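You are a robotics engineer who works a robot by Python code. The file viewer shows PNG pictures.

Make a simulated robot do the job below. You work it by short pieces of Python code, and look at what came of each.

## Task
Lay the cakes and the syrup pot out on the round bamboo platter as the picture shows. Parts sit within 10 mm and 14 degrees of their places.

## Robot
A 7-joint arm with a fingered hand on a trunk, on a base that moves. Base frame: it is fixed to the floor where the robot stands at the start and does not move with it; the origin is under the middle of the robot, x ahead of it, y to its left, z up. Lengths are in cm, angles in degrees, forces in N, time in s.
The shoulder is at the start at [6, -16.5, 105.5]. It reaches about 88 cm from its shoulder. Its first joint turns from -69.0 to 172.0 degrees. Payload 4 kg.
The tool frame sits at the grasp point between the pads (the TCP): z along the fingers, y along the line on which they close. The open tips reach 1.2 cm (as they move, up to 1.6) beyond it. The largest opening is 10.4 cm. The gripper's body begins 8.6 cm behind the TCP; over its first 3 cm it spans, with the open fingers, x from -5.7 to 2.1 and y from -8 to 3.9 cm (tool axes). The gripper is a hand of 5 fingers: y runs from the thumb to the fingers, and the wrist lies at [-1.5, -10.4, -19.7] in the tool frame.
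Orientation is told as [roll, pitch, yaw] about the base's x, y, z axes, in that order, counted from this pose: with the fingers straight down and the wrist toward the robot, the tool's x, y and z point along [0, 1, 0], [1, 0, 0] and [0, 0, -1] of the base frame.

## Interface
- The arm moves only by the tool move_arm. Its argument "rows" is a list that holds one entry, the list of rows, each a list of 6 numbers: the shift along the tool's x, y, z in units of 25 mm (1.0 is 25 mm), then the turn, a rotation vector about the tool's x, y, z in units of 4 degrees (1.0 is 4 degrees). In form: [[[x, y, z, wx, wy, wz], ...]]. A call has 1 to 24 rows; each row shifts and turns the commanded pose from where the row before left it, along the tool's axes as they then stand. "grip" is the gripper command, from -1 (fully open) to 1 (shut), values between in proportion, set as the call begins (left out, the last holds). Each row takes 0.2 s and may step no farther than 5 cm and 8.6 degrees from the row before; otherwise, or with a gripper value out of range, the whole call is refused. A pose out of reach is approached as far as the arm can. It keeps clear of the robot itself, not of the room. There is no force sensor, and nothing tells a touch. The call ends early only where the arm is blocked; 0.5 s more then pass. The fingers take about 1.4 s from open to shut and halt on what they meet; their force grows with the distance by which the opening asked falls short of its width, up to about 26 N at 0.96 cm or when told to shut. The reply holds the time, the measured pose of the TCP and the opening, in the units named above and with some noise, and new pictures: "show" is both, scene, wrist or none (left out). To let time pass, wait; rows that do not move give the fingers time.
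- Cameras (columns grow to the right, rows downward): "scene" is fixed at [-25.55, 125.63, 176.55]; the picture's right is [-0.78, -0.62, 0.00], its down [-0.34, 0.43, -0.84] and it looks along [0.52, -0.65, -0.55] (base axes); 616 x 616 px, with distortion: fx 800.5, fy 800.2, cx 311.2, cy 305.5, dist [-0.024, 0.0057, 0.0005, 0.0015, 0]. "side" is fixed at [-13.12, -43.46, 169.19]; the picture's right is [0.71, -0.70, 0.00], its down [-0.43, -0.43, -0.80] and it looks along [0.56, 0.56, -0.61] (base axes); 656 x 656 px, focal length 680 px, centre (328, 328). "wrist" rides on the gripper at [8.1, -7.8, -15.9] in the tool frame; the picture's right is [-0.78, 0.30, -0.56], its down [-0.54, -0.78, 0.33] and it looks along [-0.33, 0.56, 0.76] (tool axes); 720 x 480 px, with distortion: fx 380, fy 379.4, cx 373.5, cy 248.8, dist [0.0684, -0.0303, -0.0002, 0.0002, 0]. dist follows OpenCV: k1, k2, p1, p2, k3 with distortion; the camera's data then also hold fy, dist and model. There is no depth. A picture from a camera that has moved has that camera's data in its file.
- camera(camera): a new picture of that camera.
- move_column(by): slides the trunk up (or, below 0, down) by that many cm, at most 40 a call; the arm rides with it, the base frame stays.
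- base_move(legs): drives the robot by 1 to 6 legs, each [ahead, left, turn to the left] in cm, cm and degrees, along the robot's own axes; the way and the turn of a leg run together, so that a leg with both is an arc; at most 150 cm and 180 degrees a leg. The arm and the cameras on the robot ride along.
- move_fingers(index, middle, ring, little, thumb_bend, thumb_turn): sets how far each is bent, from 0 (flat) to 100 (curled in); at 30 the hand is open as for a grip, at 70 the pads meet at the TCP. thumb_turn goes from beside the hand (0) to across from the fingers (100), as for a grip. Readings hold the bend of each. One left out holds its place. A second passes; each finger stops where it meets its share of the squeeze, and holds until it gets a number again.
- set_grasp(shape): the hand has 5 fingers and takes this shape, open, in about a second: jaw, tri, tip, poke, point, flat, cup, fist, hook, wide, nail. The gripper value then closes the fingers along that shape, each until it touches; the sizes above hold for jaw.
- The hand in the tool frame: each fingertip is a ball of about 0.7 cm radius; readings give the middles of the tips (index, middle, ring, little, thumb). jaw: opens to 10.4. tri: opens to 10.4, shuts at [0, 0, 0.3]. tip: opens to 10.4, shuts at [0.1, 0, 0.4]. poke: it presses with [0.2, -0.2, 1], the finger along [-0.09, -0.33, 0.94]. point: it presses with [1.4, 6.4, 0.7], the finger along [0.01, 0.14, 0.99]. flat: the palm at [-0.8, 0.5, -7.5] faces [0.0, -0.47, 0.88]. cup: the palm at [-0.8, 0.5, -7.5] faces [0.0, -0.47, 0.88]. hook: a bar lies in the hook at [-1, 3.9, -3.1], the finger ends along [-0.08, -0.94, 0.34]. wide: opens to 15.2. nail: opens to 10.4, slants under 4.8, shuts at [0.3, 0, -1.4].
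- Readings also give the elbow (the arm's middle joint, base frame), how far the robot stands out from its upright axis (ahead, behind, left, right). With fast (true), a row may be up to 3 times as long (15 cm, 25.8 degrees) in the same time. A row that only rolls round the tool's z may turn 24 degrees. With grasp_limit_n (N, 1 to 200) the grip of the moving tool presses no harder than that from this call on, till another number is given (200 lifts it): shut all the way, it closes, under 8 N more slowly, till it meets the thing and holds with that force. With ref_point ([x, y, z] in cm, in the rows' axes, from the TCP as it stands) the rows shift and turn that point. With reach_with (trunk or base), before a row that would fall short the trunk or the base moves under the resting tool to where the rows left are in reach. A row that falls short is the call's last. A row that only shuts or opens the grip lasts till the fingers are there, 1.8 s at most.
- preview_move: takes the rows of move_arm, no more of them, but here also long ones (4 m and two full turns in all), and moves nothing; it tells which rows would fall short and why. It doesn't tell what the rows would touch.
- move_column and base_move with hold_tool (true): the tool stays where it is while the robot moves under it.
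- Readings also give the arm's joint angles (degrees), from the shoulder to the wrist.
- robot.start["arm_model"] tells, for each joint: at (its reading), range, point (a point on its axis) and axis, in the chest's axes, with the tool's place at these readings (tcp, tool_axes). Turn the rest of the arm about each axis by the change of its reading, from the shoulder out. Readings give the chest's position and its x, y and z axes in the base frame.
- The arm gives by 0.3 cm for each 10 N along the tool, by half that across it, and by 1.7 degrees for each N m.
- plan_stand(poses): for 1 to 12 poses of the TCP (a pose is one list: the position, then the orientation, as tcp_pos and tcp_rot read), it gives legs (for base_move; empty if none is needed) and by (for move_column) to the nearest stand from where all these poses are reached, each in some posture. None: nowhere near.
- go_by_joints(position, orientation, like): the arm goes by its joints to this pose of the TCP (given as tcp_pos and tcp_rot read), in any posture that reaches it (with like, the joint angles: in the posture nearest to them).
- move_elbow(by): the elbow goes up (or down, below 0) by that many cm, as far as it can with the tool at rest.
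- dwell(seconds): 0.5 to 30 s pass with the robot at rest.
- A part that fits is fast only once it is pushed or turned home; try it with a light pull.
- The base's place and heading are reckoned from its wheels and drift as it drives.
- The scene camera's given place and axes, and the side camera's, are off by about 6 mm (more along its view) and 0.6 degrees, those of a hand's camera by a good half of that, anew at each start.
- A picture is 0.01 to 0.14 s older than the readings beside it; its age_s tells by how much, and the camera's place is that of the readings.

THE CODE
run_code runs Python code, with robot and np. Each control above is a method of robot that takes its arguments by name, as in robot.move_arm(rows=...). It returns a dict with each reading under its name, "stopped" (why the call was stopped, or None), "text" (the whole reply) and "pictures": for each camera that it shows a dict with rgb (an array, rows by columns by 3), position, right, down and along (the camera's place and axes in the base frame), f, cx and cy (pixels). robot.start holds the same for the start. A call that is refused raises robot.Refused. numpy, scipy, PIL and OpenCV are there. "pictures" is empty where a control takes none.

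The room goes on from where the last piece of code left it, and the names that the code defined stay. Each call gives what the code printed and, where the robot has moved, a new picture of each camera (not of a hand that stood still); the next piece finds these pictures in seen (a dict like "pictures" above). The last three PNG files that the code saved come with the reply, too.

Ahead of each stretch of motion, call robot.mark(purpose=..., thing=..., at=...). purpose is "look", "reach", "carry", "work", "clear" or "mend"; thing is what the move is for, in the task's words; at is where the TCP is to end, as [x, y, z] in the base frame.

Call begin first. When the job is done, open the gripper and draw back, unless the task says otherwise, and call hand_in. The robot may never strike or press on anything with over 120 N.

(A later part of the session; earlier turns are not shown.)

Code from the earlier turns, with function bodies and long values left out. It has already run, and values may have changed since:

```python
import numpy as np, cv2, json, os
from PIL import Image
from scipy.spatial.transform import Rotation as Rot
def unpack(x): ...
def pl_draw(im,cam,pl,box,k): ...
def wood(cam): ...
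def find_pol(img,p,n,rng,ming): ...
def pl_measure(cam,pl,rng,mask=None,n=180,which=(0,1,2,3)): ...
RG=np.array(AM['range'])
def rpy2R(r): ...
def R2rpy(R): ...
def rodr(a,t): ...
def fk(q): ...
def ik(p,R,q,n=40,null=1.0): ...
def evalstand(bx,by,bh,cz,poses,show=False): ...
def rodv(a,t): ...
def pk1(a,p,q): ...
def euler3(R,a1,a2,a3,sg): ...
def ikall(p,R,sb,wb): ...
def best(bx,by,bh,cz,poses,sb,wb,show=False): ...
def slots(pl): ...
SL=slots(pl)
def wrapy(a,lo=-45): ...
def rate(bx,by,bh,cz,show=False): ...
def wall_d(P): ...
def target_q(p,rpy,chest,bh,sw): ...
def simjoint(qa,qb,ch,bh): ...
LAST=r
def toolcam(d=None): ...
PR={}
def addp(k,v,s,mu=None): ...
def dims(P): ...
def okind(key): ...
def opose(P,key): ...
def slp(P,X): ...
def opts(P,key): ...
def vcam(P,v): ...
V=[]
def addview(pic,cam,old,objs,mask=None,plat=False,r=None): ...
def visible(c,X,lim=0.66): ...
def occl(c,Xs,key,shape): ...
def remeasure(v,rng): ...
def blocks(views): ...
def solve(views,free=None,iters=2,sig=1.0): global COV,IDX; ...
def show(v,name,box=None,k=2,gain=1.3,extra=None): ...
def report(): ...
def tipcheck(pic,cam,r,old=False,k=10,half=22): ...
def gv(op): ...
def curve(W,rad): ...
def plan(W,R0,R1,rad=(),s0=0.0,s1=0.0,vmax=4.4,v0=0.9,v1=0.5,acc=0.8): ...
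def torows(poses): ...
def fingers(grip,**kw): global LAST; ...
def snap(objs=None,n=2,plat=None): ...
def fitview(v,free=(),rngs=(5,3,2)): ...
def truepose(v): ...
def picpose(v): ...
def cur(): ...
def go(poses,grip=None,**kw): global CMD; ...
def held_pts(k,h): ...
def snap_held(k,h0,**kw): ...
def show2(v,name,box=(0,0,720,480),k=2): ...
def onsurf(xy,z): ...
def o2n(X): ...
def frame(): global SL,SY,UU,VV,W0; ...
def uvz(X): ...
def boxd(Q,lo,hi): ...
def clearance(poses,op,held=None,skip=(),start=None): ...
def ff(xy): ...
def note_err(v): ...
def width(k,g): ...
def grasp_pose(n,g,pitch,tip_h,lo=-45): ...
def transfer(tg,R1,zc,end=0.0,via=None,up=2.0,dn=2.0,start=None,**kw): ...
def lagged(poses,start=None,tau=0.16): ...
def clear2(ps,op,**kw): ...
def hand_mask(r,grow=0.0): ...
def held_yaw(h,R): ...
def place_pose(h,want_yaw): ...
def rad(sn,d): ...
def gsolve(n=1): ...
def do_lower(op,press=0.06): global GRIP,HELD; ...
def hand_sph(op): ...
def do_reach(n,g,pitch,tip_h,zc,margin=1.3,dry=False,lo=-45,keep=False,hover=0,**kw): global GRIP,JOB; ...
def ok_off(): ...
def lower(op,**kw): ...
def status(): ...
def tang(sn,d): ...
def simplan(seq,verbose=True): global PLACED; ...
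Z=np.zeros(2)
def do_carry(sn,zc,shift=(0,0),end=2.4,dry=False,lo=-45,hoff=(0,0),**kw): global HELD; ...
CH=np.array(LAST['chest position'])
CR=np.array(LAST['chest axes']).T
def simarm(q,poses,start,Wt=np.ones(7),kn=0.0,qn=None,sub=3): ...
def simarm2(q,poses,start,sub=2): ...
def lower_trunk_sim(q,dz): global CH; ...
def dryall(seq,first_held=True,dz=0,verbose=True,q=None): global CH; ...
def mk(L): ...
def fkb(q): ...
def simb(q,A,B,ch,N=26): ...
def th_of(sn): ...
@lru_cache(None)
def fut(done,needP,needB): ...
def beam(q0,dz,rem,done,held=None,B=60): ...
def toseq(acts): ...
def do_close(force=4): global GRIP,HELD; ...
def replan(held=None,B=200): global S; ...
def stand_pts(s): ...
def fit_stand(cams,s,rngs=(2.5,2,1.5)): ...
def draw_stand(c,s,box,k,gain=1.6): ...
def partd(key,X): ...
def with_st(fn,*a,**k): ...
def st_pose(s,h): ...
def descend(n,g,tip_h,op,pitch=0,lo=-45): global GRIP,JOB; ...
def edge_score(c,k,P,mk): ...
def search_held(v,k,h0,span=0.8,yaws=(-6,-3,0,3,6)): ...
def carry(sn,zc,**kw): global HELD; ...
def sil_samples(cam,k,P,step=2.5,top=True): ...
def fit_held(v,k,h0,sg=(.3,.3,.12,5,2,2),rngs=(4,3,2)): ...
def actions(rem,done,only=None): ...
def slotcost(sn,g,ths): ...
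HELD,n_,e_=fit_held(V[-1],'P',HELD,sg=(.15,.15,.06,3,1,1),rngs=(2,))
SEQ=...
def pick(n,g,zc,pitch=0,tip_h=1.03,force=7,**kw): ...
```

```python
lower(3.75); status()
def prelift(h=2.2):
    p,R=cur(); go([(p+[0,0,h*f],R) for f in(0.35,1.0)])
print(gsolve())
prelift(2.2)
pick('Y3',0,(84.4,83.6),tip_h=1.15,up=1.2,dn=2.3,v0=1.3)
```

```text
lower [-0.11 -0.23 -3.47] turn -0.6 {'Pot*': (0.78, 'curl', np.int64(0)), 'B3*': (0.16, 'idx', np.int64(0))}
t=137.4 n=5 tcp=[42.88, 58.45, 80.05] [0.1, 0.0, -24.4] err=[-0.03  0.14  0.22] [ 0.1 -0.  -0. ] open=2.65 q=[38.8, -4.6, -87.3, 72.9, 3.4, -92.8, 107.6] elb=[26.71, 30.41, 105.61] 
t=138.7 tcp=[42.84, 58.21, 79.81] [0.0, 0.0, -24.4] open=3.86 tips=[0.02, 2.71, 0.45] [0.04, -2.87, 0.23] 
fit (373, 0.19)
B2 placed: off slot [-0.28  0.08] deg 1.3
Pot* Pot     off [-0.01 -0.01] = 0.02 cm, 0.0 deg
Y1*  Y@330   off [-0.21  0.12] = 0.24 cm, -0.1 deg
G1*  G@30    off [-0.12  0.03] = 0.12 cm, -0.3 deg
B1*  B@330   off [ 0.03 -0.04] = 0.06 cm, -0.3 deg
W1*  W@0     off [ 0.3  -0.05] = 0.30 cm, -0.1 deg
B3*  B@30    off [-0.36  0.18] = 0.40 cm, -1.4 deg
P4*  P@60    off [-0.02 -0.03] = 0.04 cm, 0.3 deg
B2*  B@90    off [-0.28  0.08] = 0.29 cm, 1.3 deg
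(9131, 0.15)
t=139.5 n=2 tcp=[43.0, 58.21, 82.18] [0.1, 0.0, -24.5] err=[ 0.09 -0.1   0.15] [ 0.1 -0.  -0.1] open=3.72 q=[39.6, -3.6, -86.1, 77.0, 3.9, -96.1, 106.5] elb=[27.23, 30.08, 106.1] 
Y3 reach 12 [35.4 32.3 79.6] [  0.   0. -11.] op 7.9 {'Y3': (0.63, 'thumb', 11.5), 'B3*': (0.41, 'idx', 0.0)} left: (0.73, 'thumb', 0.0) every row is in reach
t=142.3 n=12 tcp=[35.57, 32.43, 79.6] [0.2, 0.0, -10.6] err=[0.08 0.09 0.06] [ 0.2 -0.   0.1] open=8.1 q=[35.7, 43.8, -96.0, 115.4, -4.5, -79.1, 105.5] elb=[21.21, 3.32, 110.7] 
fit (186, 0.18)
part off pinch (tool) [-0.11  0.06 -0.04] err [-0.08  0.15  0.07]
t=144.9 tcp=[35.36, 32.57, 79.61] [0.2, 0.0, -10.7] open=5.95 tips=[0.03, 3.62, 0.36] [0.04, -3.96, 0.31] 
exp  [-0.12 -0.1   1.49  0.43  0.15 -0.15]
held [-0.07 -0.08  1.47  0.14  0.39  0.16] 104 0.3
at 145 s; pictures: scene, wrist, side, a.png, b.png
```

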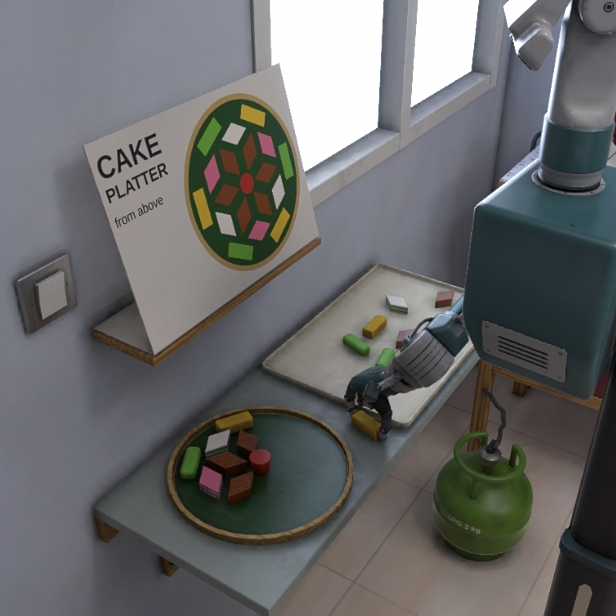

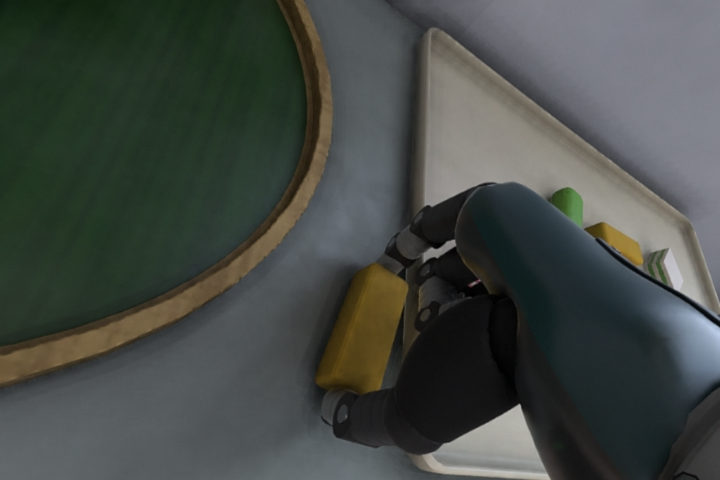

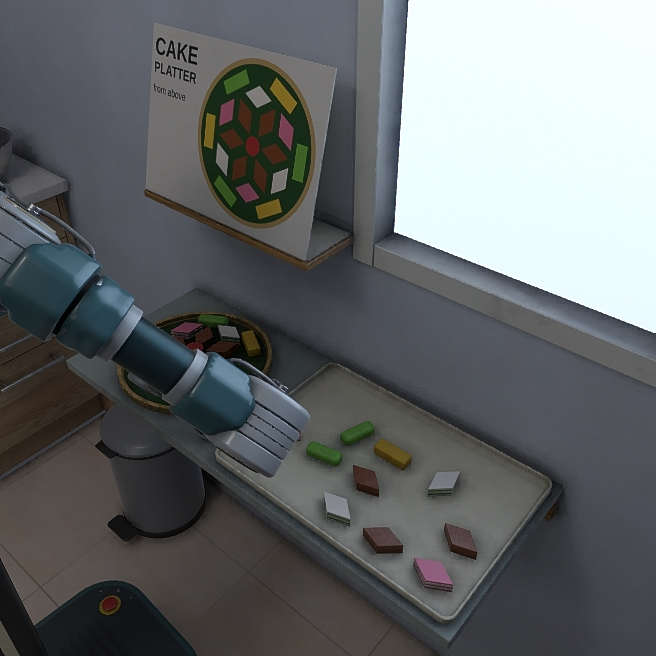

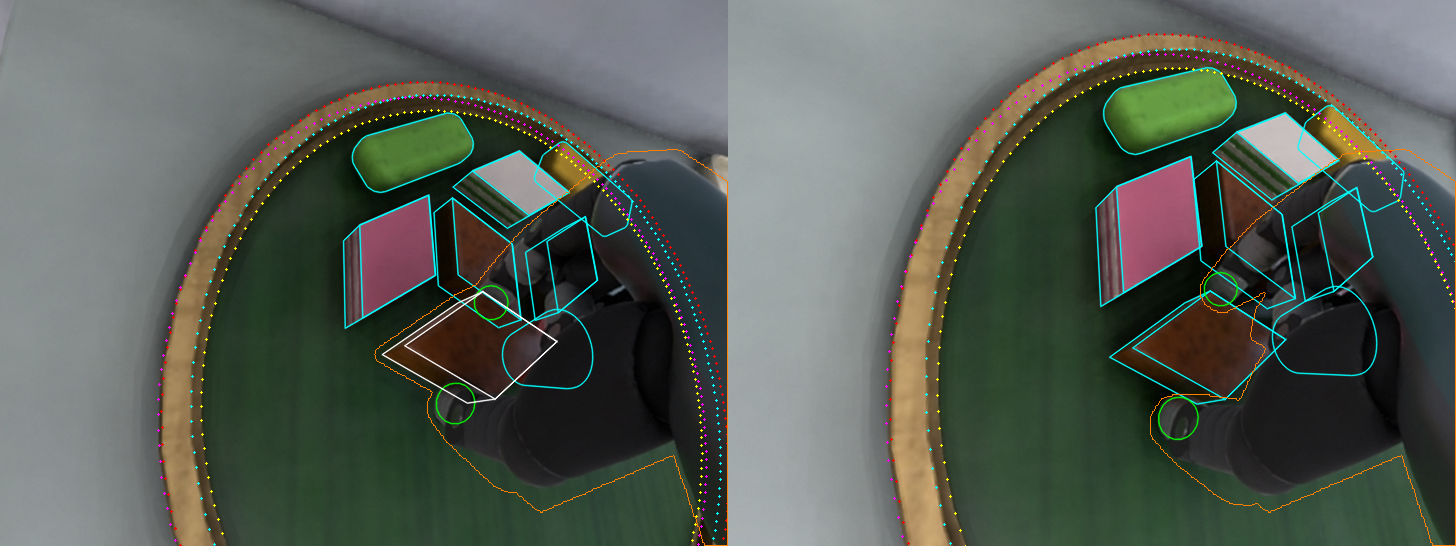

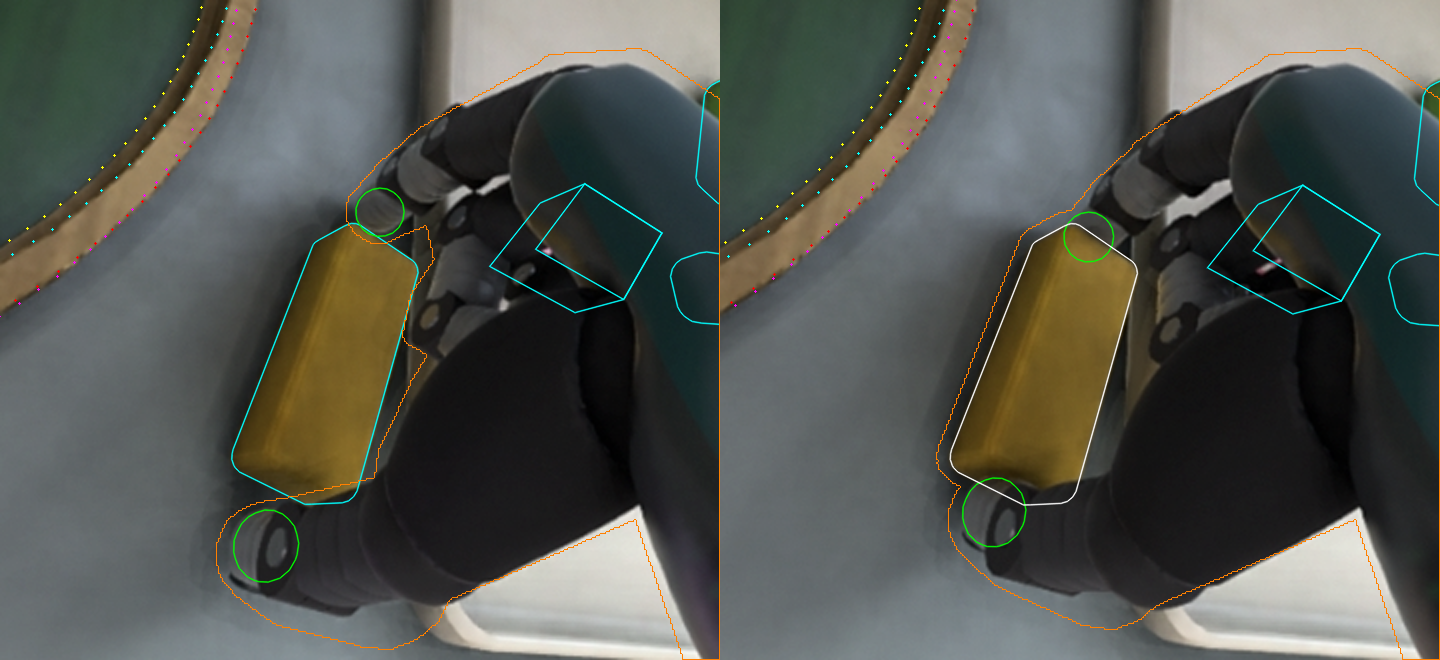

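```python
carry('Y@90',(84.2,84.3),end=2.4,up=2.4)
lower(7.9); status()
replan(None,200)
```

```text
Y@90 carry 14 [42.6 64.7 80.2] [0. 0. 5.] {} every row is in reach 
  descent {}
t=148.5 n=14 tcp=[42.43, 64.53, 82.35] [0.0, 0.0, 4.9] err=[-0.29 -0.17 -0.18] [0.  0.  0.4] open=5.95 q=[44.7, -5.2, -92.8, 76.3, 8.0, -79.2, 88.8] elb=[29.31, 30.83, 107.9] 
held [ 0.03 -0.14  1.4  -0.6   1.94  2.17] 106 0.21
fit (82, 0.16)
err [-0.38 -0.16 -0.05] slip [ 0.1  -0.06 -0.07 -0.74  1.55  2.01]
lower [ 0.38  0.05 -2.43] turn 0.5 {}
t=150.2 n=4 tcp=[43.04, 64.69, 80.02] [0.1, 0.0, 4.9] err=[-0.06 -0.06 -0.08] [ 0.1  0.  -0.1] open=5.96 q=[43.2, -6.3, -93.2, 71.3, 6.7, -75.2, 89.1] elb=[28.49, 31.46, 107.54] 
t=151.8 tcp=[42.88, 64.64, 79.92] [0.0, 0.1, 4.7] open=7.8 tips=[-0.04, 4.7, 0.37] [0.03, -4.75, 0.27] 
fit (141, 0.21)
Y3 placed: off slot [ 0.23 -0.03] deg 0.4
Pot* Pot     off [-0.02 -0.01] = 0.02 cm, 0.0 deg
Y1*  Y@330   off [-0.21  0.12] = 0.24 cm, -0.1 deg
G1*  G@30    off [-0.11  0.03] = 0.12 cm, -0.3 deg
B1*  B@330   off [ 0.03 -0.04] = 0.05 cm, -0.3 deg
W1*  W@0     off [ 0.31 -0.05] = 0.31 cm, -0.1 deg
B3*  B@30    off [-0.36  0.18] = 0.40 cm, -1.4 deg
P4*  P@60    off [-0.02 -0.02] = 0.03 cm, 0.2 deg
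B2*  B@90    off [-0.28  0.09] = 0.29 cm, 1.3 deg
Y3*  Y@90    off [ 0.23 -0.03] = 0.23 cm, 0.4 deg
60.2 [('W2', 'W@120', -60, -72, -25, 14), ('Y2', 'Y@210', 90, 5, 35, 3), ('B6', 'B@150', 60, -37, 35, 0.3), ('G2', 'G@150', 0, -14, 65, 1), ('P1', 'P@300', -60, 57, -25, 0), ('G3', 'G@270', 0, -73, 5, 1), ('P3', 'P@180', 60, -25, -25, 0), ('B5', 'B@210', 60, -13, 95, 0.3), ('B4', 'B@270', -60, 22, 35, 0.3), ('W3', 'W@240', 60, -38, 35, 14)]
60.4 [('G3', 'G@270', 0, -73, 5, 1), ('B6', 'B@150', 60, -37, 35, 0.3), ('Y2', 'Y@210', 90, 5, 35, 3), ('G2', 'G@150', 0, -14, 65, 1), ('P1', 'P@300', -60, 57, -25, 0), ('P3', 'P@180', 60, -25, -25, 0), ('B5', 'B@210', 60, -13, 95, 0.3), ('B4', 'B@270', -60, 22, 35, 0.3), ('W3', 'W@240', 60, -38, 35, 14), ('W2', 'W@120', -60, -72, -25, 14)]
61.0 [('G3', 'G@270', 0, -73, 5, 1), ('W2', 'W@120', -60, -72, -25, 14), ('Y2', 'Y@210', 90, 5, 35, 3), ('B6', 'B@150', 60, -37, 35, 0.3), ('P1', 'P@300', -60, 57, -25, 0), ('P3', 'P@180', 60, -25, -25, 0), ('B5', 'B@210', 60, -13, 95, 0.3), ('B4', 'B@270', -60, 22, 35, 0.3), ('W3', 'W@240', 60, -38, 35, 14), ('G2', 'G@150', 0, -14, 65, 1)]
W2     yaw  -72 n=22 q=[ 34.  51. -58.  68.  24. -68. 102.] margin 17 maxstep 6 elbow [ 20.  -0. 114.] maxx 29
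W@120  yaw  -25 n=21 q=[ 34.  -7. -87.  75.  -1. -98. 109.] margin 9 maxstep 10 elbow [ 24.  32. 104.] maxx 28
Y2     yaw    5 n=19 q=[ 53.  64. -98.  82.  32. -17.  60.] margin 12 maxstep 9 elbow [ 20.  -4. 122.] maxx 28
Y@210  yaw   35 n=16 q=[ 41.  34. -99. 112.   1. -58.  70.] margin 24 maxstep 6 elbow [ 25.   8. 109.] maxx 25
B6     yaw  -37 n=20 q=[ 42.  73. -88.  73.  28. -26.  91.] margin 21 maxstep 6 elbow [ 14.  -7. 123.] maxx 25
B@150  yaw   35 n=22 q=[ 46.  18. -98.  97.   9. -59.  69.] margin 27 maxstep 6 elbow [ 29.  17. 109.] maxx 30
G2     yaw  -14 n=16 q=[ 44.  58. -86.  93.  16. -46.  87.] margin 33 maxstep 6 elbow [ 20.  -2. 118.] maxx 30
G@150  yaw   65 n=18 q=[  51.   17. -106.   99.   20.  -43.   46.] margin 30 maxstep 6 elbow [ 31.  18. 111.] maxx 32
P1     yaw   57 n=15 q=[  74.   56. -130.   98.   45.   -3.   22.] margin 13 maxstep 7 elbow [ 25.  -2. 125.] maxx 32
P@300  yaw  -25 n=17 q=[ 41.  15. -82.  85.   6. -87. 102.] margin 13 maxstep 14 elbow [ 28.  19. 107.] maxx 28
G3     yaw  -73 n=14 q=[ 27.  46. -63.  98.  16. -95. 126.] margin 12 maxstep 5 elbow [ 18.   2. 110.] maxx 28
G@270  yaw    5 n=16 q=[ 39.  33. -86. 102.   5. -67.  82.] margin 16 maxstep 5 elbow [ 25.   9. 109.] maxx 25
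P3     yaw  -25 n=19 q=[ 26.  82. -81.  81.   3. -15. 108.] margin 28 maxstep 7 elbow [ 10.  -8. 126.] maxx 25
P@180  yaw  -25 n=21 q=[  30.    7.  -88.   95.   -4. -103.  110.] margin 7 maxstep 9 elbow [ 23.  23. 102.] maxx 23
B5     yaw  -13 n=19 q=[ 29.  83. -85.  94.  -9. -21. 110.] margin 7 maxstep 10 elbow [ 10.  -8. 126.] maxx 23
B@210  yaw   95 n=22 q=[  88.    1. -156.   89.   80.   13.    6.] margin -9 maxstep 12 elbow [ 40.  26. 129.] maxx 40
B4     yaw   22 n=17 q=[  88.   61. -156.   88.  106.   15.   -9.] margin -21 maxstep 20 elbow [ 23.  -4. 129.] maxx 40
B@270  yaw   35 n=16 q=[  90.   -3. -159.   97.  180.   39.  -36.] margin -24 maxstep 10 elbow [ 39.  29. 130.] maxx 40
W3     yaw  -38 n=17 q=[  92.   45. -174.  109.  183.   55.  -11.] margin -31 maxstep 5 elbow [ 31.   2. 131.] maxx 40
W@240  yaw   35 n=17 q=[  89.   -1. -160.  106.  177.   47.  -36.] margin -31 maxstep 5 elbow [ 40.  27. 129.] maxx 40
at 152 s; pictures: scene, wrist, side, a.png
```

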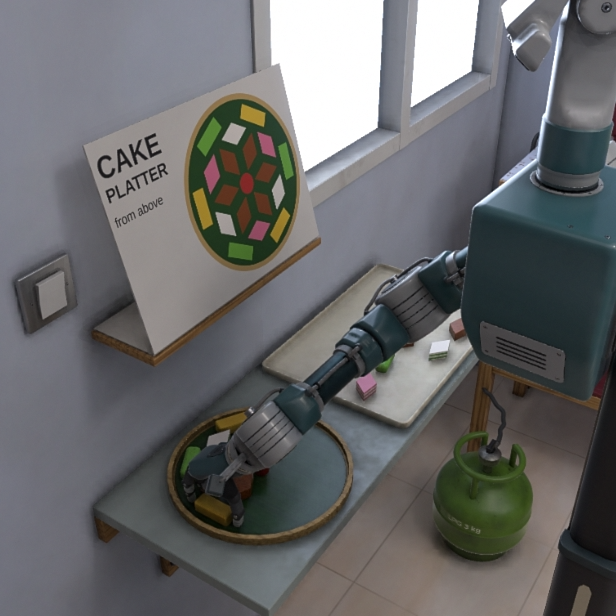

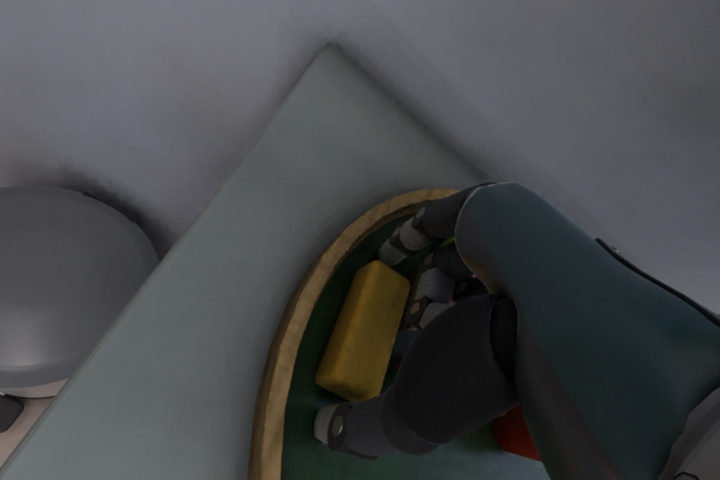

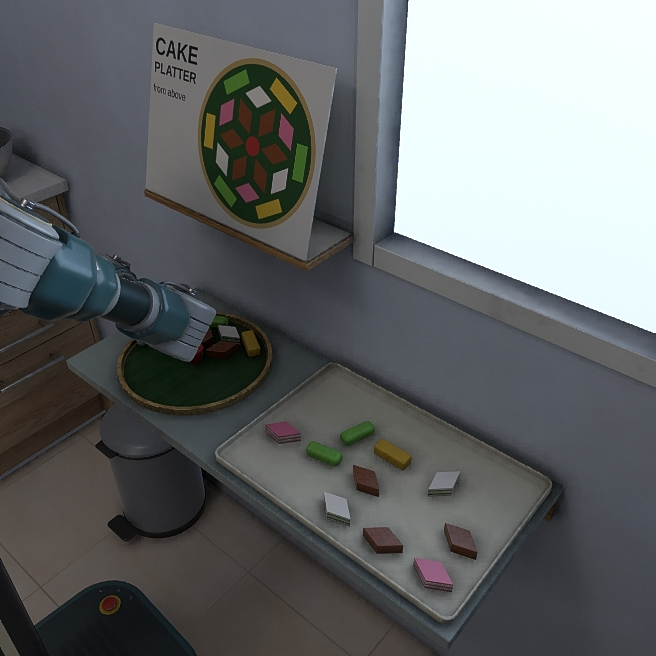

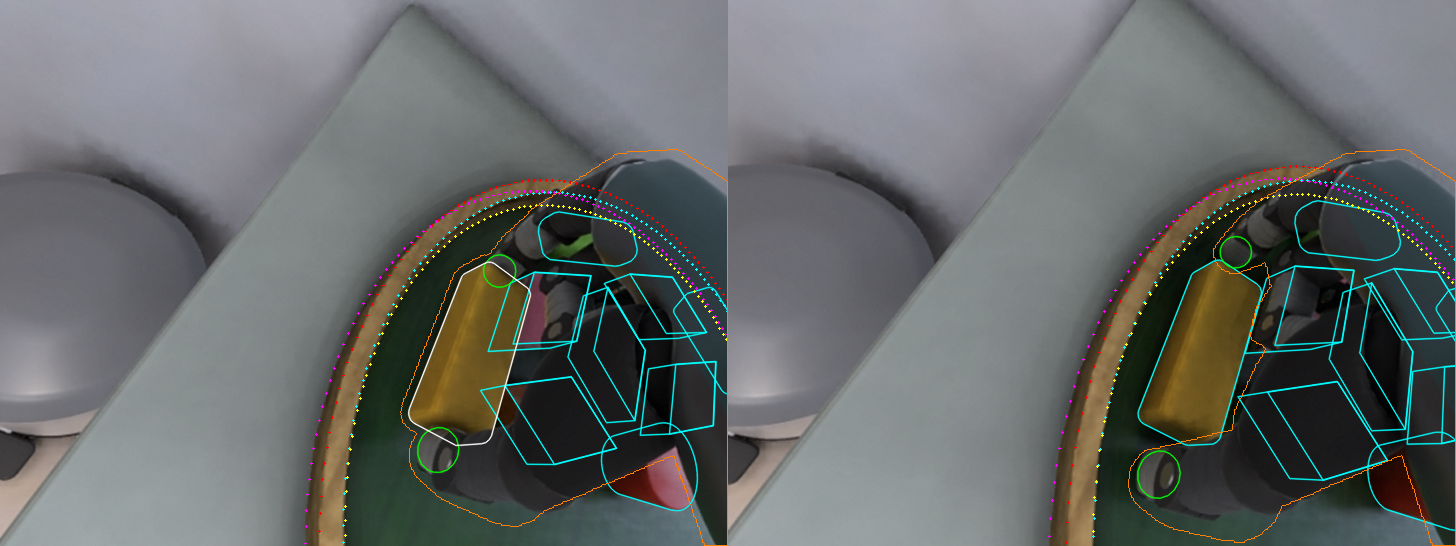

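```python
def armcost(q,ps,st):
    Q=simarm2(q,ps,st); dq=np.abs(np.diff(np.vstack([q,Q]),axis=0)).max(); mg=np.minimum(Q-RG[:,0],RG[:,1]-Q).min()
    return len(ps)*0.25+max(len(ps)-24,0)*20+max(12-mg,0)*0.5+max(dq-11,0)*0.3+max(Q[:,5].max()+16,0)*0.2+max(-Q[-1,2]-85,0)*0.06,Q,dq,mg
_transfer=transfer
def transfer(tg,R1,zc,q0=None,**kw):
    st=kw.get('start') or cur(); q=np.array(LAST['joint angles']) if q0 is None else q0; L=np.linalg.norm((tg-st[0])[:2]); best=None
    ang=np.degrees(Rot.from_matrix(st[1].T@R1).magnitude())
    for a,b in([(0,0)] if ang<25 else [(0,0),(.25,0),(.45,0),(.6,0),(0,.25),(0,.45),(0,.6)]):
        k2=dict(kw)
        if a: k2['s0']=3+a*L
        if b: k2['s1']=3+b*L
        ps=_transfer(tg,R1,zc,**k2); c,Q,dq,mg=armcost(q,ps,st)
        if best is None or c<best[0]-0.2: best=(c,ps,(a,b),Q,dq,mg)
    transfer.info=best[2:]
    if q0 is None: print('   timing',best[2],'predicted q',best[3][-1].round(0),'maxstep',round(best[4]),'margin',round(best[5]))
    return best[1]
def dryall(seq,first_held=False):
    q=np.array(LAST['joint angles']); st=cur()
    for i,(n,sn,g,sh,th,lo) in enumerate(seq):
        lo1,lo2=lo if np.ndim(lo) else (lo,lo)
        T=[] if (i==0 and first_held) else [(n,grasp_pose(n,g,0,th,lo1))]
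        s=SL[sn]; T.append((sn,(np.r_[s[:2],80.1],rpy2R([0,0,wrapy(s[3]+g,lo2)]))))
        for nm,(tg,R1) in T:
            ps=transfer(tg,R1,84.3,q0=q,start=st,end=2.4 if '@' in nm else 0); tm,Q,dq,mg=transfer.info; q=Q[-1]; st=(tg,R1); el=np.array([CR@fk(x)[2][3]+CH for x in Q])
            print(f'{nm:6s} yaw {R2rpy(R1)[2]:4.0f} n={len(ps)} {tm} q={q.round(0)} margin {mg:.0f} maxstep {dq:.0f} j6max {Q[:,5].max():.0f} elbow {el[-1].round(0)} maxx {el[:,0].max():.0f}')
SEQ=[('G3','G@270',0,Z,1.1,(-100,-45)),('W3','W@120',60,Z,1.05,-45),('Y2','Y@210',0,Z,1.1,-45),('G2','G@150',0,Z,1.1,-45),
('P1','P@300',-60,Z,1.05,-45),('B6','B@150',60,Z,1.05,-45),('B4','B@270',-60,Z,1.05,-45),('P3','P@180',60,Z,1.05,-45),('B5','B@210',60,Z,1.05,-45),('W2','W@240',60,Z,1.1,-45)]
dryall(SEQ)
```

```text
G3     yaw  -73 n=20 (0.25, 0) q=[ 29.  47. -66.  98.  17. -95. 128.] margin 14 maxstep 7 j6max -76 elbow [ 19.   2. 111.] maxx 30
G@270  yaw    5 n=15 (0, 0) q=[ 42.  34. -87. 105.   7. -70.  83.] margin 16 maxstep 5 j6max -70 elbow [ 26.   8. 110.] maxx 26
W3     yaw  -38 n=15 (0, 0) q=[ 27.  74. -82. 109.   4. -57. 117.] margin 25 maxstep 6 j6max -57 elbow [ 12.  -7. 122.] maxx 26
W@120  yaw   95 n=23 (0, 0) q=[  76.    4. -128.   83.   92.  -14.  -17.] margin 19 maxstep 13 j6max -14 elbow [ 38.  25. 123.] maxx 39
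Y2     yaw   95 n=19 (0, 0) q=[  58.   41.  -96.   28.  140.  -74. -125.] margin 19 maxstep 11 j6max -14 elbow [ 29.   5. 117.] maxx 39
Y@210  yaw  125 n=15 (0, 0) q=[  68.   28. -114.   94.  106.  -39.  -73.] margin 25 maxstep 11 j6max -39 elbow [ 34.  12. 119.] maxx 34
G2     yaw  -14 n=24 (0, 0) q=[ 37.  57. -76.  92.  16. -47.  81.] margin 25 maxstep 16 j6max -15 elbow [ 19.  -2. 116.] maxx 34
G@150  yaw   65 n=17 (0, 0) q=[ 47.  19. -99. 103.  22. -48.  39.] margin 30 maxstep 5 j6max -47 elbow [ 30.  16. 109.] maxx 30
P1     yaw   57 n=15 (0, 0) q=[  70.   57. -125.   98.   62.   -5.    3.] margin 21 maxstep 8 j6max -5 elbow [ 25.  -2. 124.] maxx 30
P@300  yaw  -25 n=17 (0.45, 0) q=[ 39.  15. -77.  89.   4. -90.  98.] margin 20 maxstep 13 j6max -6 elbow [ 27.  19. 106.] maxx 27
B6     yaw  -37 n=20 (0, 0) q=[ 28.  72. -69.  73.  30. -28.  83.] margin 23 maxstep 7 j6max -28 elbow [ 13.  -7. 121.] maxx 27
B@150  yaw   35 n=20 (0, 0) q=[ 37.  19. -86. 101.   8. -64.  57.] margin 27 maxstep 6 j6max -29 elbow [ 26.  16. 106.] maxx 26
B4     yaw   22 n=18 (0, 0) q=[  51.   73. -101.   88.   60.   -5.   18.] margin 29 maxstep 11 j6max -5 elbow [ 15.  -7. 124.] maxx 26
B@270  yaw   35 n=15 (0, 0) q=[ 42.  30. -84. 101.  17. -53.  52.] margin 34 maxstep 12 j6max -5 elbow [ 26.  10. 109.] maxx 27
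P3     yaw  -25 n=20 (0, 0) q=[ 19.  82. -72.  81.   6. -15. 103.] margin 28 maxstep 6 j6max -15 elbow [  9.  -8. 126.] maxx 26
P@180  yaw  -25 n=20 (0, 0) q=[  26.    7.  -82.   98.   -9. -106.  104.] margin 7 maxstep 8 j6max -15 elbow [ 21.  23. 101.] maxx 21
B5     yaw  -13 n=19 (0, 0) q=[ 20.  82. -76.  94.  -7. -20. 107.] margin 7 maxstep 10 j6max -20 elbow [  9.  -8. 126.] maxx 21
B@210  yaw   95 n=20 (0, 0) q=[  69.   25. -116.   93.   87.  -23.  -31.] margin 30 maxstep 11 j6max -21 elbow [ 35.  13. 120.] maxx 35
W2     yaw   48 n=19 (0, 0) q=[  50.   52.  -85.   30.  148.  -53. -100.] margin 16 maxstep 9 j6max -22 elbow [ 24.  -0. 117.] maxx 35
W@240  yaw   35 n=17 (0, 0) q=[  58.   34. -110.  109.   10.  -52.   76.] margin -4 maxstep 67 j6max -4 elbow [ 31.   8. 116.] maxx 31
at 152 s; pictures: none, as the robot has not moved
```

```python
A_=[('G3','G@270',0,(-100,-45)),('G2','G@150',0),('Y2','Y@210',0),('W2','W@120',60),('P1','P@300',-60),('B6','B@150',60),('P3','P@180',60),('B5','B@210',60),('B4','B@270',-60),('W3','W@240',60)]
B_=[('G2','G@270',0),('G3','G@150',0),('Y2','Y@210',0),('W2','W@120',60),('P1','P@300',-60),('B4','B@270',-60),('B6','B@150',60),('P3','P@180',60),('B5','B@210',60),('W3','W@240',60)]
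dryall(mk(A_)); print(); dryall(mk(B_))
```

```text
G3     yaw  -73 n=20 (0.25, 0) q=[ 29.  47. -66.  98.  17. -95. 127.] margin 13 maxstep 7 j6max -76 elbow [ 19.   2. 111.] maxx 30
G@270  yaw    5 n=15 (0, 0) q=[ 42.  34. -87. 105.   7. -70.  83.] margin 16 maxstep 5 j6max -70 elbow [ 26.   8. 110.] maxx 26
G2     yaw  -14 n=13 (0, 0) q=[ 41.  57. -81.  93.  16. -46.  84.] margin 35 maxstep 5 j6max -46 elbow [ 20.  -2. 117.] maxx 26
G@150  yaw   65 n=17 (0, 0) q=[  51.   18. -103.  103.   22.  -47.   43.] margin 30 maxstep 5 j6max -47 elbow [ 31.  17. 111.] maxx 31
Y2     yaw   95 n=19 (0.6, 0) q=[  72.   28. -184.   29.   45.   74.   35.] margin -39 maxstep 25 j6max 74 elbow [ 34.  10. 121.] maxx 36
Y@210  yaw  125 n=15 (0, 0) q=[  95.   -4. -163.   94.   44.   24.   20.] margin -40 maxstep 11 j6max 73 elbow [ 39.  29. 133.] maxx 40
W2     yaw   48 n=20 (0, 0.25) q=[  71.   40. -176.   31.   57.   58.   56.] margin -33 maxstep 11 j6max 58 elbow [ 30.   4. 121.] maxx 40
W@120  yaw   95 n=20 (0, 0) q=[  87.   -7. -145.   83.   39.    3.   52.] margin -33 maxstep 12 j6max 57 elbow [ 39.  31. 128.] maxx 40
P1     yaw   57 n=15 (0, 0) q=[  77.   55. -135.   98.   -4.   -2.   72.] margin 2 maxstep 12 j6max 3 elbow [ 26.  -1. 126.] maxx 40
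P@300  yaw  -25 n=15 (0, 0) q=[  62.   14. -108.   89.   27.  -84.  121.] margin 7 maxstep 9 j6max -3 elbow [ 35.  19. 116.] maxx 35
B6     yaw  -37 n=20 (0, 0) q=[  63.   71. -118.   73.   23.  -23.  107.] margin 28 maxstep 7 j6max -23 elbow [ 17.  -6. 125.] maxx 35
B@150  yaw   35 n=20 (0, 0) q=[  64.   14. -117.  101.   14.  -58.   88.] margin 27 maxstep 7 j6max -24 elbow [ 35.  19. 116.] maxx 36
P3     yaw  -25 n=22 (0, 0.45) q=[  54.   82. -114.   81.   -8.  -15.  124.] margin 22 maxstep 9 j6max -15 elbow [ 12.  -8. 127.] maxx 35
P@180  yaw  -25 n=20 (0, 0) q=[  48.    6. -106.   98.   17. -104.  128.] margin 9 maxstep 8 j6max -15 elbow [ 31.  24. 109.] maxx 31
B5     yaw  -13 n=19 (0, 0) q=[  60.   82. -121.   94.  -16.  -22.  122.] margin 9 maxstep 10 j6max -21 elbow [ 12.  -8. 128.] maxx 31
B@210  yaw   95 n=20 (0, 0) q=[  87.   11. -144.   93.   11.    3.   66.] margin 3 maxstep 8 j6max 3 elbow [ 39.  21. 128.] maxx 39
B4     yaw   22 n=17 (0, 0) q=[  63.   72. -117.   88.    7.   -2.   75.] margin 3 maxstep 9 j6max 3 elbow [ 17.  -6. 125.] maxx 39
B@270  yaw   35 n=15 (0, 0) q=[  69.   25. -119.  101.   15.  -46.   84.] margin 13 maxstep 7 j6max -3 elbow [ 35.  13. 119.] maxx 35
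W3     yaw  -38 n=17 (0, 0) q=[  56.   73. -116.  109.    4.  -57.  127.] margin 24 maxstep 6 j6max -45 elbow [ 16.  -7. 125.] maxx 35
W@240  yaw   35 n=16 (0, 0) q=[  66.   31. -120.  109.    9.  -50.   86.] margin 22 maxstep 5 j6max -50 elbow [ 33.  10. 119.] maxx 33

G2     yaw  -14 n=18 (0, 0) q=[ 38.  57. -77.  93.  16. -47.  82.] margin 17 maxstep 7 j6max -47 elbow [ 19.  -2. 116.] maxx 29
G@270  yaw    5 n=12 (0, 0) q=[ 39.  34. -84. 105.   6. -70.  80.] margin 35 maxstep 4 j6max -47 elbow [ 25.   8. 109.] maxx 25
G3     yaw  107 n=23 (0, 0.6) q=[  58.   55. -100.   69.  129.  -58. -115.] margin 14 maxstep 29 j6max -8 elbow [ 24.  -1. 120.] maxx 32
G@150  yaw   65 n=17 (0.6, 0) q=[ 45.  19. -96. 103.  22. -49.  36.] margin 29 maxstep 27 j6max -23 elbow [ 29.  16. 109.] maxx 34
Y2     yaw   95 n=19 (0, 0.6) q=[  58.   42.  -98.   29.  142.  -73. -126.] margin 19 maxstep 34 j6max -15 elbow [ 29.   4. 118.] maxx 34
Y@210  yaw  125 n=15 (0, 0) q=[  69.   27. -117.   94.  108.  -37.  -74.] margin 23 maxstep 11 j6max -37 elbow [ 35.  12. 120.] maxx 35
W2     yaw   48 n=20 (0, 0.25) q=[  52.   52.  -90.   31.  153.  -53. -101.] margin 11 maxstep 11 j6max -22 elbow [ 24.  -0. 118.] maxx 35
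W@120  yaw   95 n=20 (0, 0.45) q=[  76.    4. -127.   83.   91.  -15.  -17.] margin 12 maxstep 10 j6max -15 elbow [ 38.  25. 123.] maxx 39
P1     yaw   57 n=15 (0, 0) q=[  72.   57. -128.   98.   54.   -4.   12.] margin 16 maxstep 11 j6max -4 elbow [ 25.  -2. 125.] maxx 39
P@300  yaw  -25 n=17 (0.45, 0) q=[ 41.  15. -80.  89.   6. -90. 100.] margin 16 maxstep 12 j6max -5 elbow [ 28.  18. 107.] maxx 28
B4     yaw   22 n=16 (0, 0) q=[  55.   73. -107.   88.   52.   -4.   27.] margin 24 maxstep 13 j6max -4 elbow [ 16.  -7. 125.] maxx 28
B@270  yaw   35 n=15 (0, 0) q=[ 46.  31. -90. 101.  17. -52.  56.] margin 34 maxstep 11 j6max -4 elbow [ 28.  10. 111.] maxx 28
B6     yaw  -37 n=20 (0, 0) q=[ 34.  73. -78.  73.  29. -27.  87.] margin 32 maxstep 6 j6max -27 elbow [ 14.  -7. 122.] maxx 28
B@150  yaw   35 n=20 (0, 0) q=[ 42.  19. -91. 101.   9. -63.  62.] margin 27 maxstep 6 j6max -28 elbow [ 28.  16. 107.] maxx 28
P3     yaw  -25 n=22 (0, 0) q=[ 26.  82. -80.  81.   3. -15. 107.] margin 23 maxstep 7 j6max -15 elbow [ 10.  -8. 126.] maxx 28
P@180  yaw  -25 n=20 (0, 0) q=[  30.    8.  -87.   98.   -4. -106.  108.] margin 7 maxstep 8 j6max -15 elbow [ 23.  23. 103.] maxx 23
B5     yaw  -13 n=19 (0, 0) q=[ 28.  83. -85.  94.  -8. -21. 109.] margin 7 maxstep 10 j6max -21 elbow [ 10.  -8. 126.] maxx 23
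B@210  yaw   95 n=24 (0.45, 0) q=[  91.    5. -152.   93.   74.    9.   10.] margin -5 maxstep 11 j6max 9 elbow [ 40.  24. 130.] maxx 40
W3     yaw  -38 n=24 (0, 0) q=[ 24.  74. -78. 109.   4. -57. 116.] margin -5 maxstep 16 j6max 9 elbow [ 11.  -7. 122.] maxx 40
W@240  yaw   35 n=16 (0, 0) q=[ 43.  36. -91. 109.  11. -54.  60.] margin 22 maxstep 6 j6max -54 elbow [ 26.   7. 111.] maxx 26
at 152 s; pictures: none, as the robot has not moved
```

```python
print(gsolve())
ps=do_reach('G3',0,0,1.1,(84.6,84.0),lo=-100,dry=True,up=2.4,dn=2.4)
tg,R1=grasp_pose('G3',0,0,1.1,-100)
for dy in(0,-0.2): print(clearance([(tg+R1@[0,dy,0],R1)],7.85,start=(tg+R1@[0,dy,-2],R1)))
```

```text
(9540, 0.15)
   timing (0.25, 0) predicted q [ 24.  45. -60.  98.  14. -95. 124.] maxstep 7 margin 13
G3 reach 20 [43.5 14.5 80. ] [  0.   0. -73.] op 7.9 {'P1': (0.87, 'thumb', 19.0), 'G3': (0.65, 'thumb', 19.0), 'B4': (0.27, 'idx', 19.0)} left: (0.47, 'thumb', 0.0) every row is in reach
{'P1': (0.9, 'thumb', np.int64(0)), 'G3': (0.68, 'thumb', np.int64(0)), 'B4': (0.32, 'idx', np.int64(0))}
{'P1': (0.79, 'thumb', np.int64(0)), 'G3': (0.57, 'idx', np.int64(0)), 'B4': (0.45, 'idx', np.int64(0))}
at 152 s; pictures: scene, wrist, side
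```

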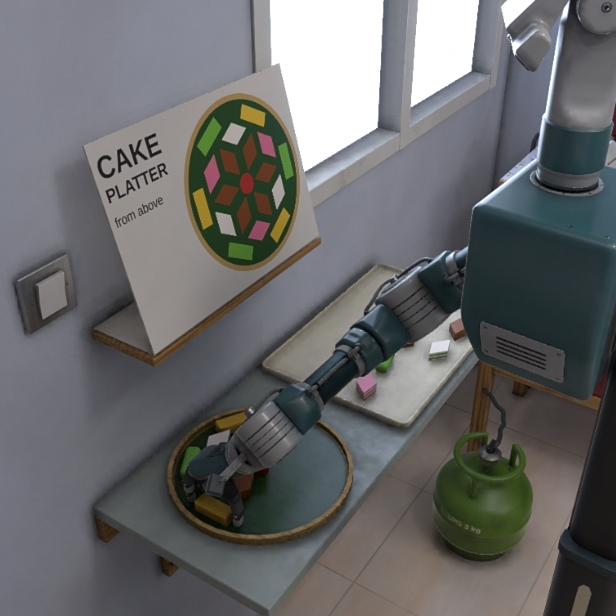

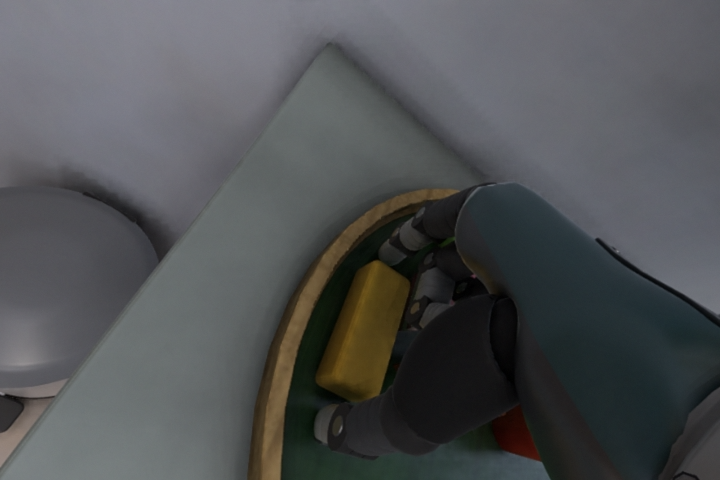

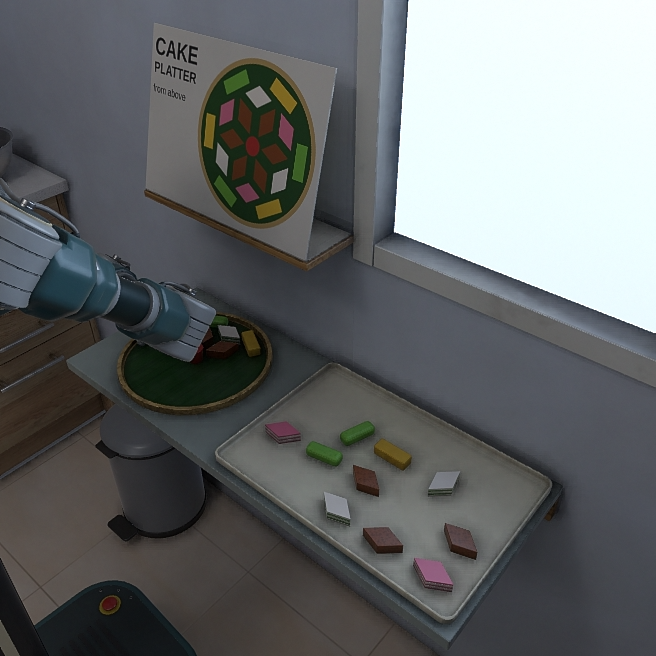

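```python
import inspect
status()
print(SL)
```

```text
Pot* Pot     off [-0.01 -0.01] = 0.02 cm, 0.0 deg
Y1*  Y@330   off [-0.21  0.12] = 0.24 cm, -0.1 deg
G1*  G@30    off [-0.11  0.03] = 0.12 cm, -0.3 deg
B1*  B@330   off [ 0.03 -0.04] = 0.05 cm, -0.4 deg
W1*  W@0     off [ 0.31 -0.05] = 0.32 cm, -0.1 deg
B3*  B@30    off [-0.36  0.18] = 0.40 cm, -1.4 deg
P4*  P@60    off [-0.02 -0.02] = 0.03 cm, 0.2 deg
B2*  B@90    off [-0.28  0.09] = 0.29 cm, 1.3 deg
Y3*  Y@90    off [ 0.23 -0.03] = 0.23 cm, 0.4 deg
{'Pot': array([43.55333082, 52.59350326, 78.69405133,  0.        ]), 'B@30': array([48.2311401 , 55.83055406, 78.69405133, 34.68329047]), 'B@90': array([43.08886724, 58.26313033, 78.69405133, 94.68329047]), 'B@150': array([ 38.41105796,  55.02607953,  78.69405133, 154.68329047]), 'B@210': array([ 38.87552155,  49.35645246,  78.69405133, 214.68329047]), 'B@270': array([ 44.01779441,  46.9238762 ,  78.69405133, 274.68329047]), 'B@330': array([ 48.69560369,  50.160927  ,  78.69405133, 334.68329047]), 'W@0': array([52.5396671 , 53.3296762 , 78.69405133, 94.68329047]), 'P@60': array([ 47.4089545 ,  60.74398523,  78.69405133, 154.68329047]), 'W@120': array([ 38.42261822,  60.0078123 ,  78.69405133, 214.68329047]), 'P@180': array([ 34.56699455,  51.85733033,  78.69405133, 274.68329047]), 'W@240': array([ 39.69770715,  44.44302129,  78.69405133, 334.68329047]), 'P@300': array([ 48.68404343,  45.17919423,  78.69405133, 394.68329047]), 'G@30': array([ 53.4689425 ,  59.45512092,  78.69405133, 124.68329047]), 'Y@90': array([ 42.56880146,  64.6114837 ,  78.69405133, 184.68329047]), 'G@150': array([ 32.65318978,  57.74986604,  78.69405133, 244.68329047]), 'Y@210': array([ 33.63771914,  45.7318856 ,  78.69405133, 304.68329047]), 'G@270': array([ 44.53786019,  40.57552282,  78.69405133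, 364.68329047]), 'Y@330': array([ 54.45347187,  47.43714048,  78.69405133, 424.68329047])}
at 152 s; pictures: none, as the robot has not moved
```

```python
pick('G3',0,(84.6,84.0),tip_h=1.1,lo=-100,up=2.4,dn=2.4,hover=2.4)
```

```text
timing (0.25, 0) predicted q [ 25.  47. -59. 102.  15. -98. 123.] maxstep 7 margin 13
G3 reach 19 [43.5 14.5 80. ] [  0.   0. -73.] op 7.9 {} left: (0.47, 'thumb', 0.0) every row is in reach
  descent {'P1': (0.88, 'thumb', np.int64(0)), 'G3': (0.7, 'thumb', np.int64(0)), 'B4': (0.3, 'idx', np.int64(0))}
t=156.7 n=19 tcp=[43.38, 14.62, 82.52] [0.0, 0.3, -73.0] err=[-0.13  0.13  0.17] [0.3 0.1 0.4] open=7.8 q=[31.3, 49.3, -67.5, 102.7, 19.7, -97.3, 128.2] elb=[19.4, 0.85, 112.07] 
fit (380, 0.18)
t=157.9 n=4 tcp=[43.61, 14.53, 80.02] [0.0, 0.3, -73.2] err=[0.   0.06 0.17] [0.3 0.1 0.3] open=7.8 q=[30.1, 47.2, -68.0, 98.2, 18.0, -94.3, 128.5] elb=[18.96, 1.85, 111.15] 
fit (405, 0.2)
part off pinch (tool) [-0.06 -0.01 -0.05] err [-0.04  0.07  0.12]
t=159.5 tcp=[43.63, 14.55, 80.05] [-0.1, 0.3, -73.5] open=5.82 tips=[-0.01, 3.5, 0.43] [-0.04, -3.62, 0.3] 
exp  [ -0.06  -0.09   1.43 179.82  -0.27   0.02]
held [ -0.11  -0.23   1.45 181.02  -0.19   0.03] 93 0.11
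at 159 s; pictures: scene, wrist, side, b.png
```

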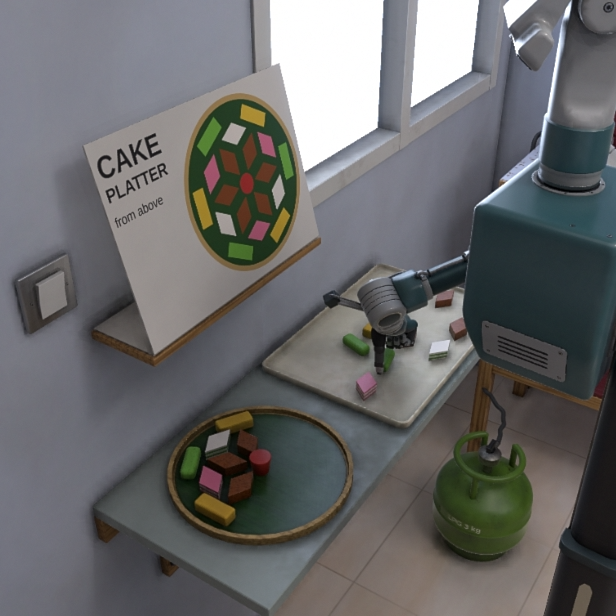

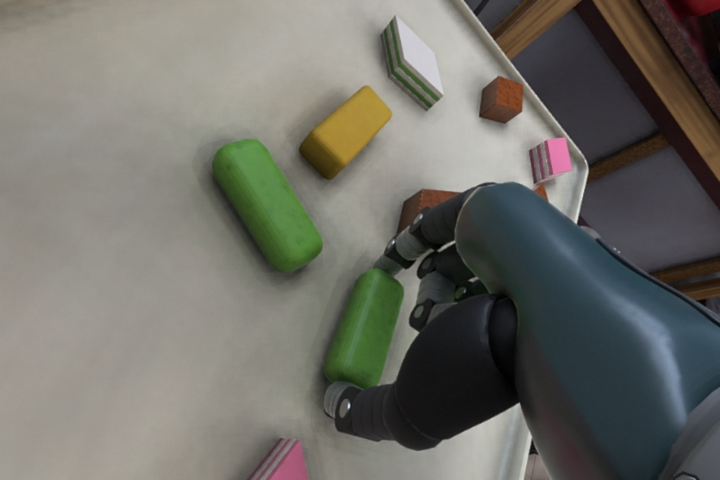

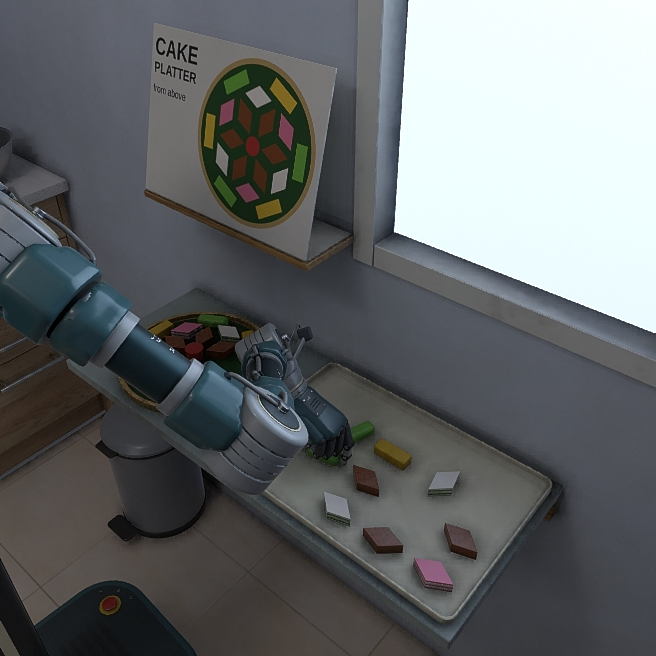

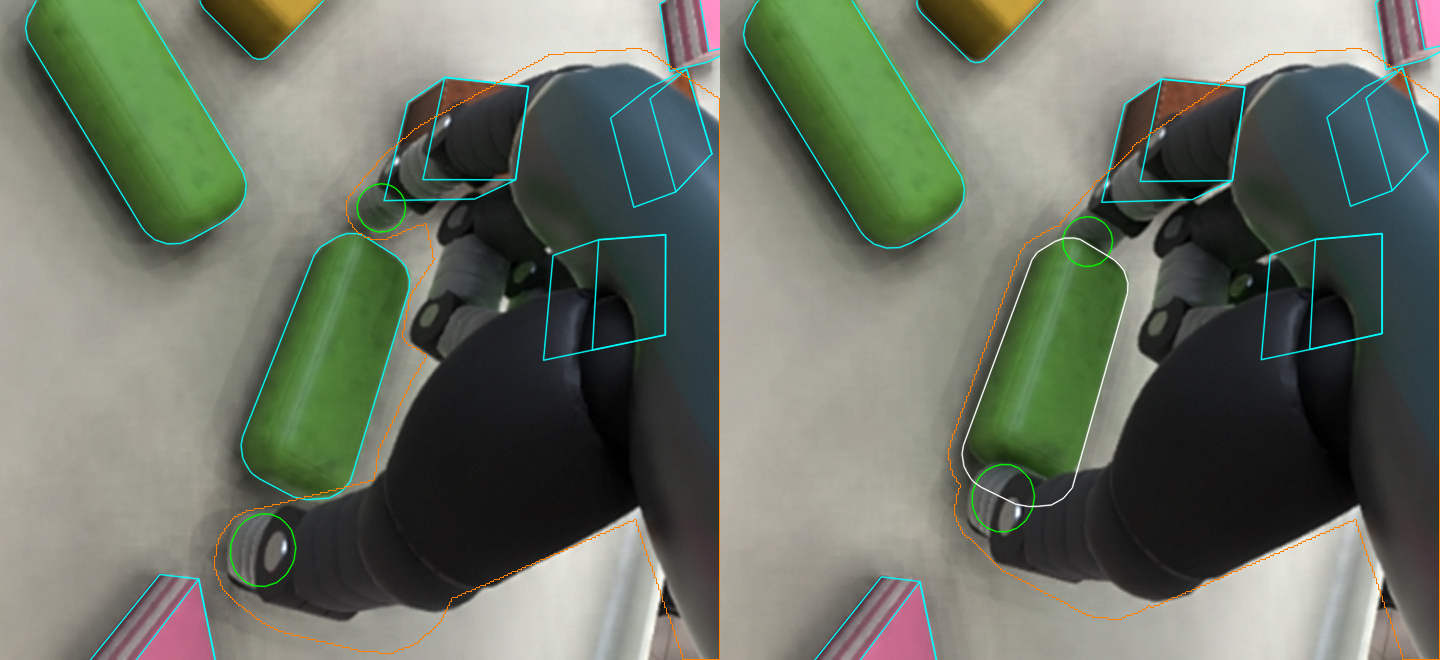

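```python
print(dims(PR))
ps=do_carry('G@270',(84.2,84.0),dry=True,acc=0.8)
```

```text
{'dL': np.float64(6.876858195538779), 'dS': np.float64(3.98313778989181), 'hB': np.float64(1.8873959792263388), 'hL': np.float64(1.9776899023967927), 'LY': np.float64(6.592334327849544), 'WY': np.float64(2.587529714033196), 'HY': np.float64(2.197590900587807), 'rY': np.float64(0.40724611491896384), 'LG': np.float64(6.616161665410599), 'WG': np.float64(2.61062160902027), 'HG': np.float64(2.2127861101159176), 'rG': np.float64(0.8542061384435661), 'pt': np.float64(1.8530164912971305), 'pb': np.float64(1.3892752295459632), 'ph': np.float64(3.101150140631917)}
   timing (0, 0) predicted q [ 43.  33. -88. 105.   8. -70.  84.] maxstep 5 margin 17
G@270 carry 15 [44.8 40.7 80.2] [0. 0. 4.] {'B4': (0.78, 'idx', 0.0)} every row is in reach 
  descent {}
at 159 s; pictures: scene, wrist, side
```

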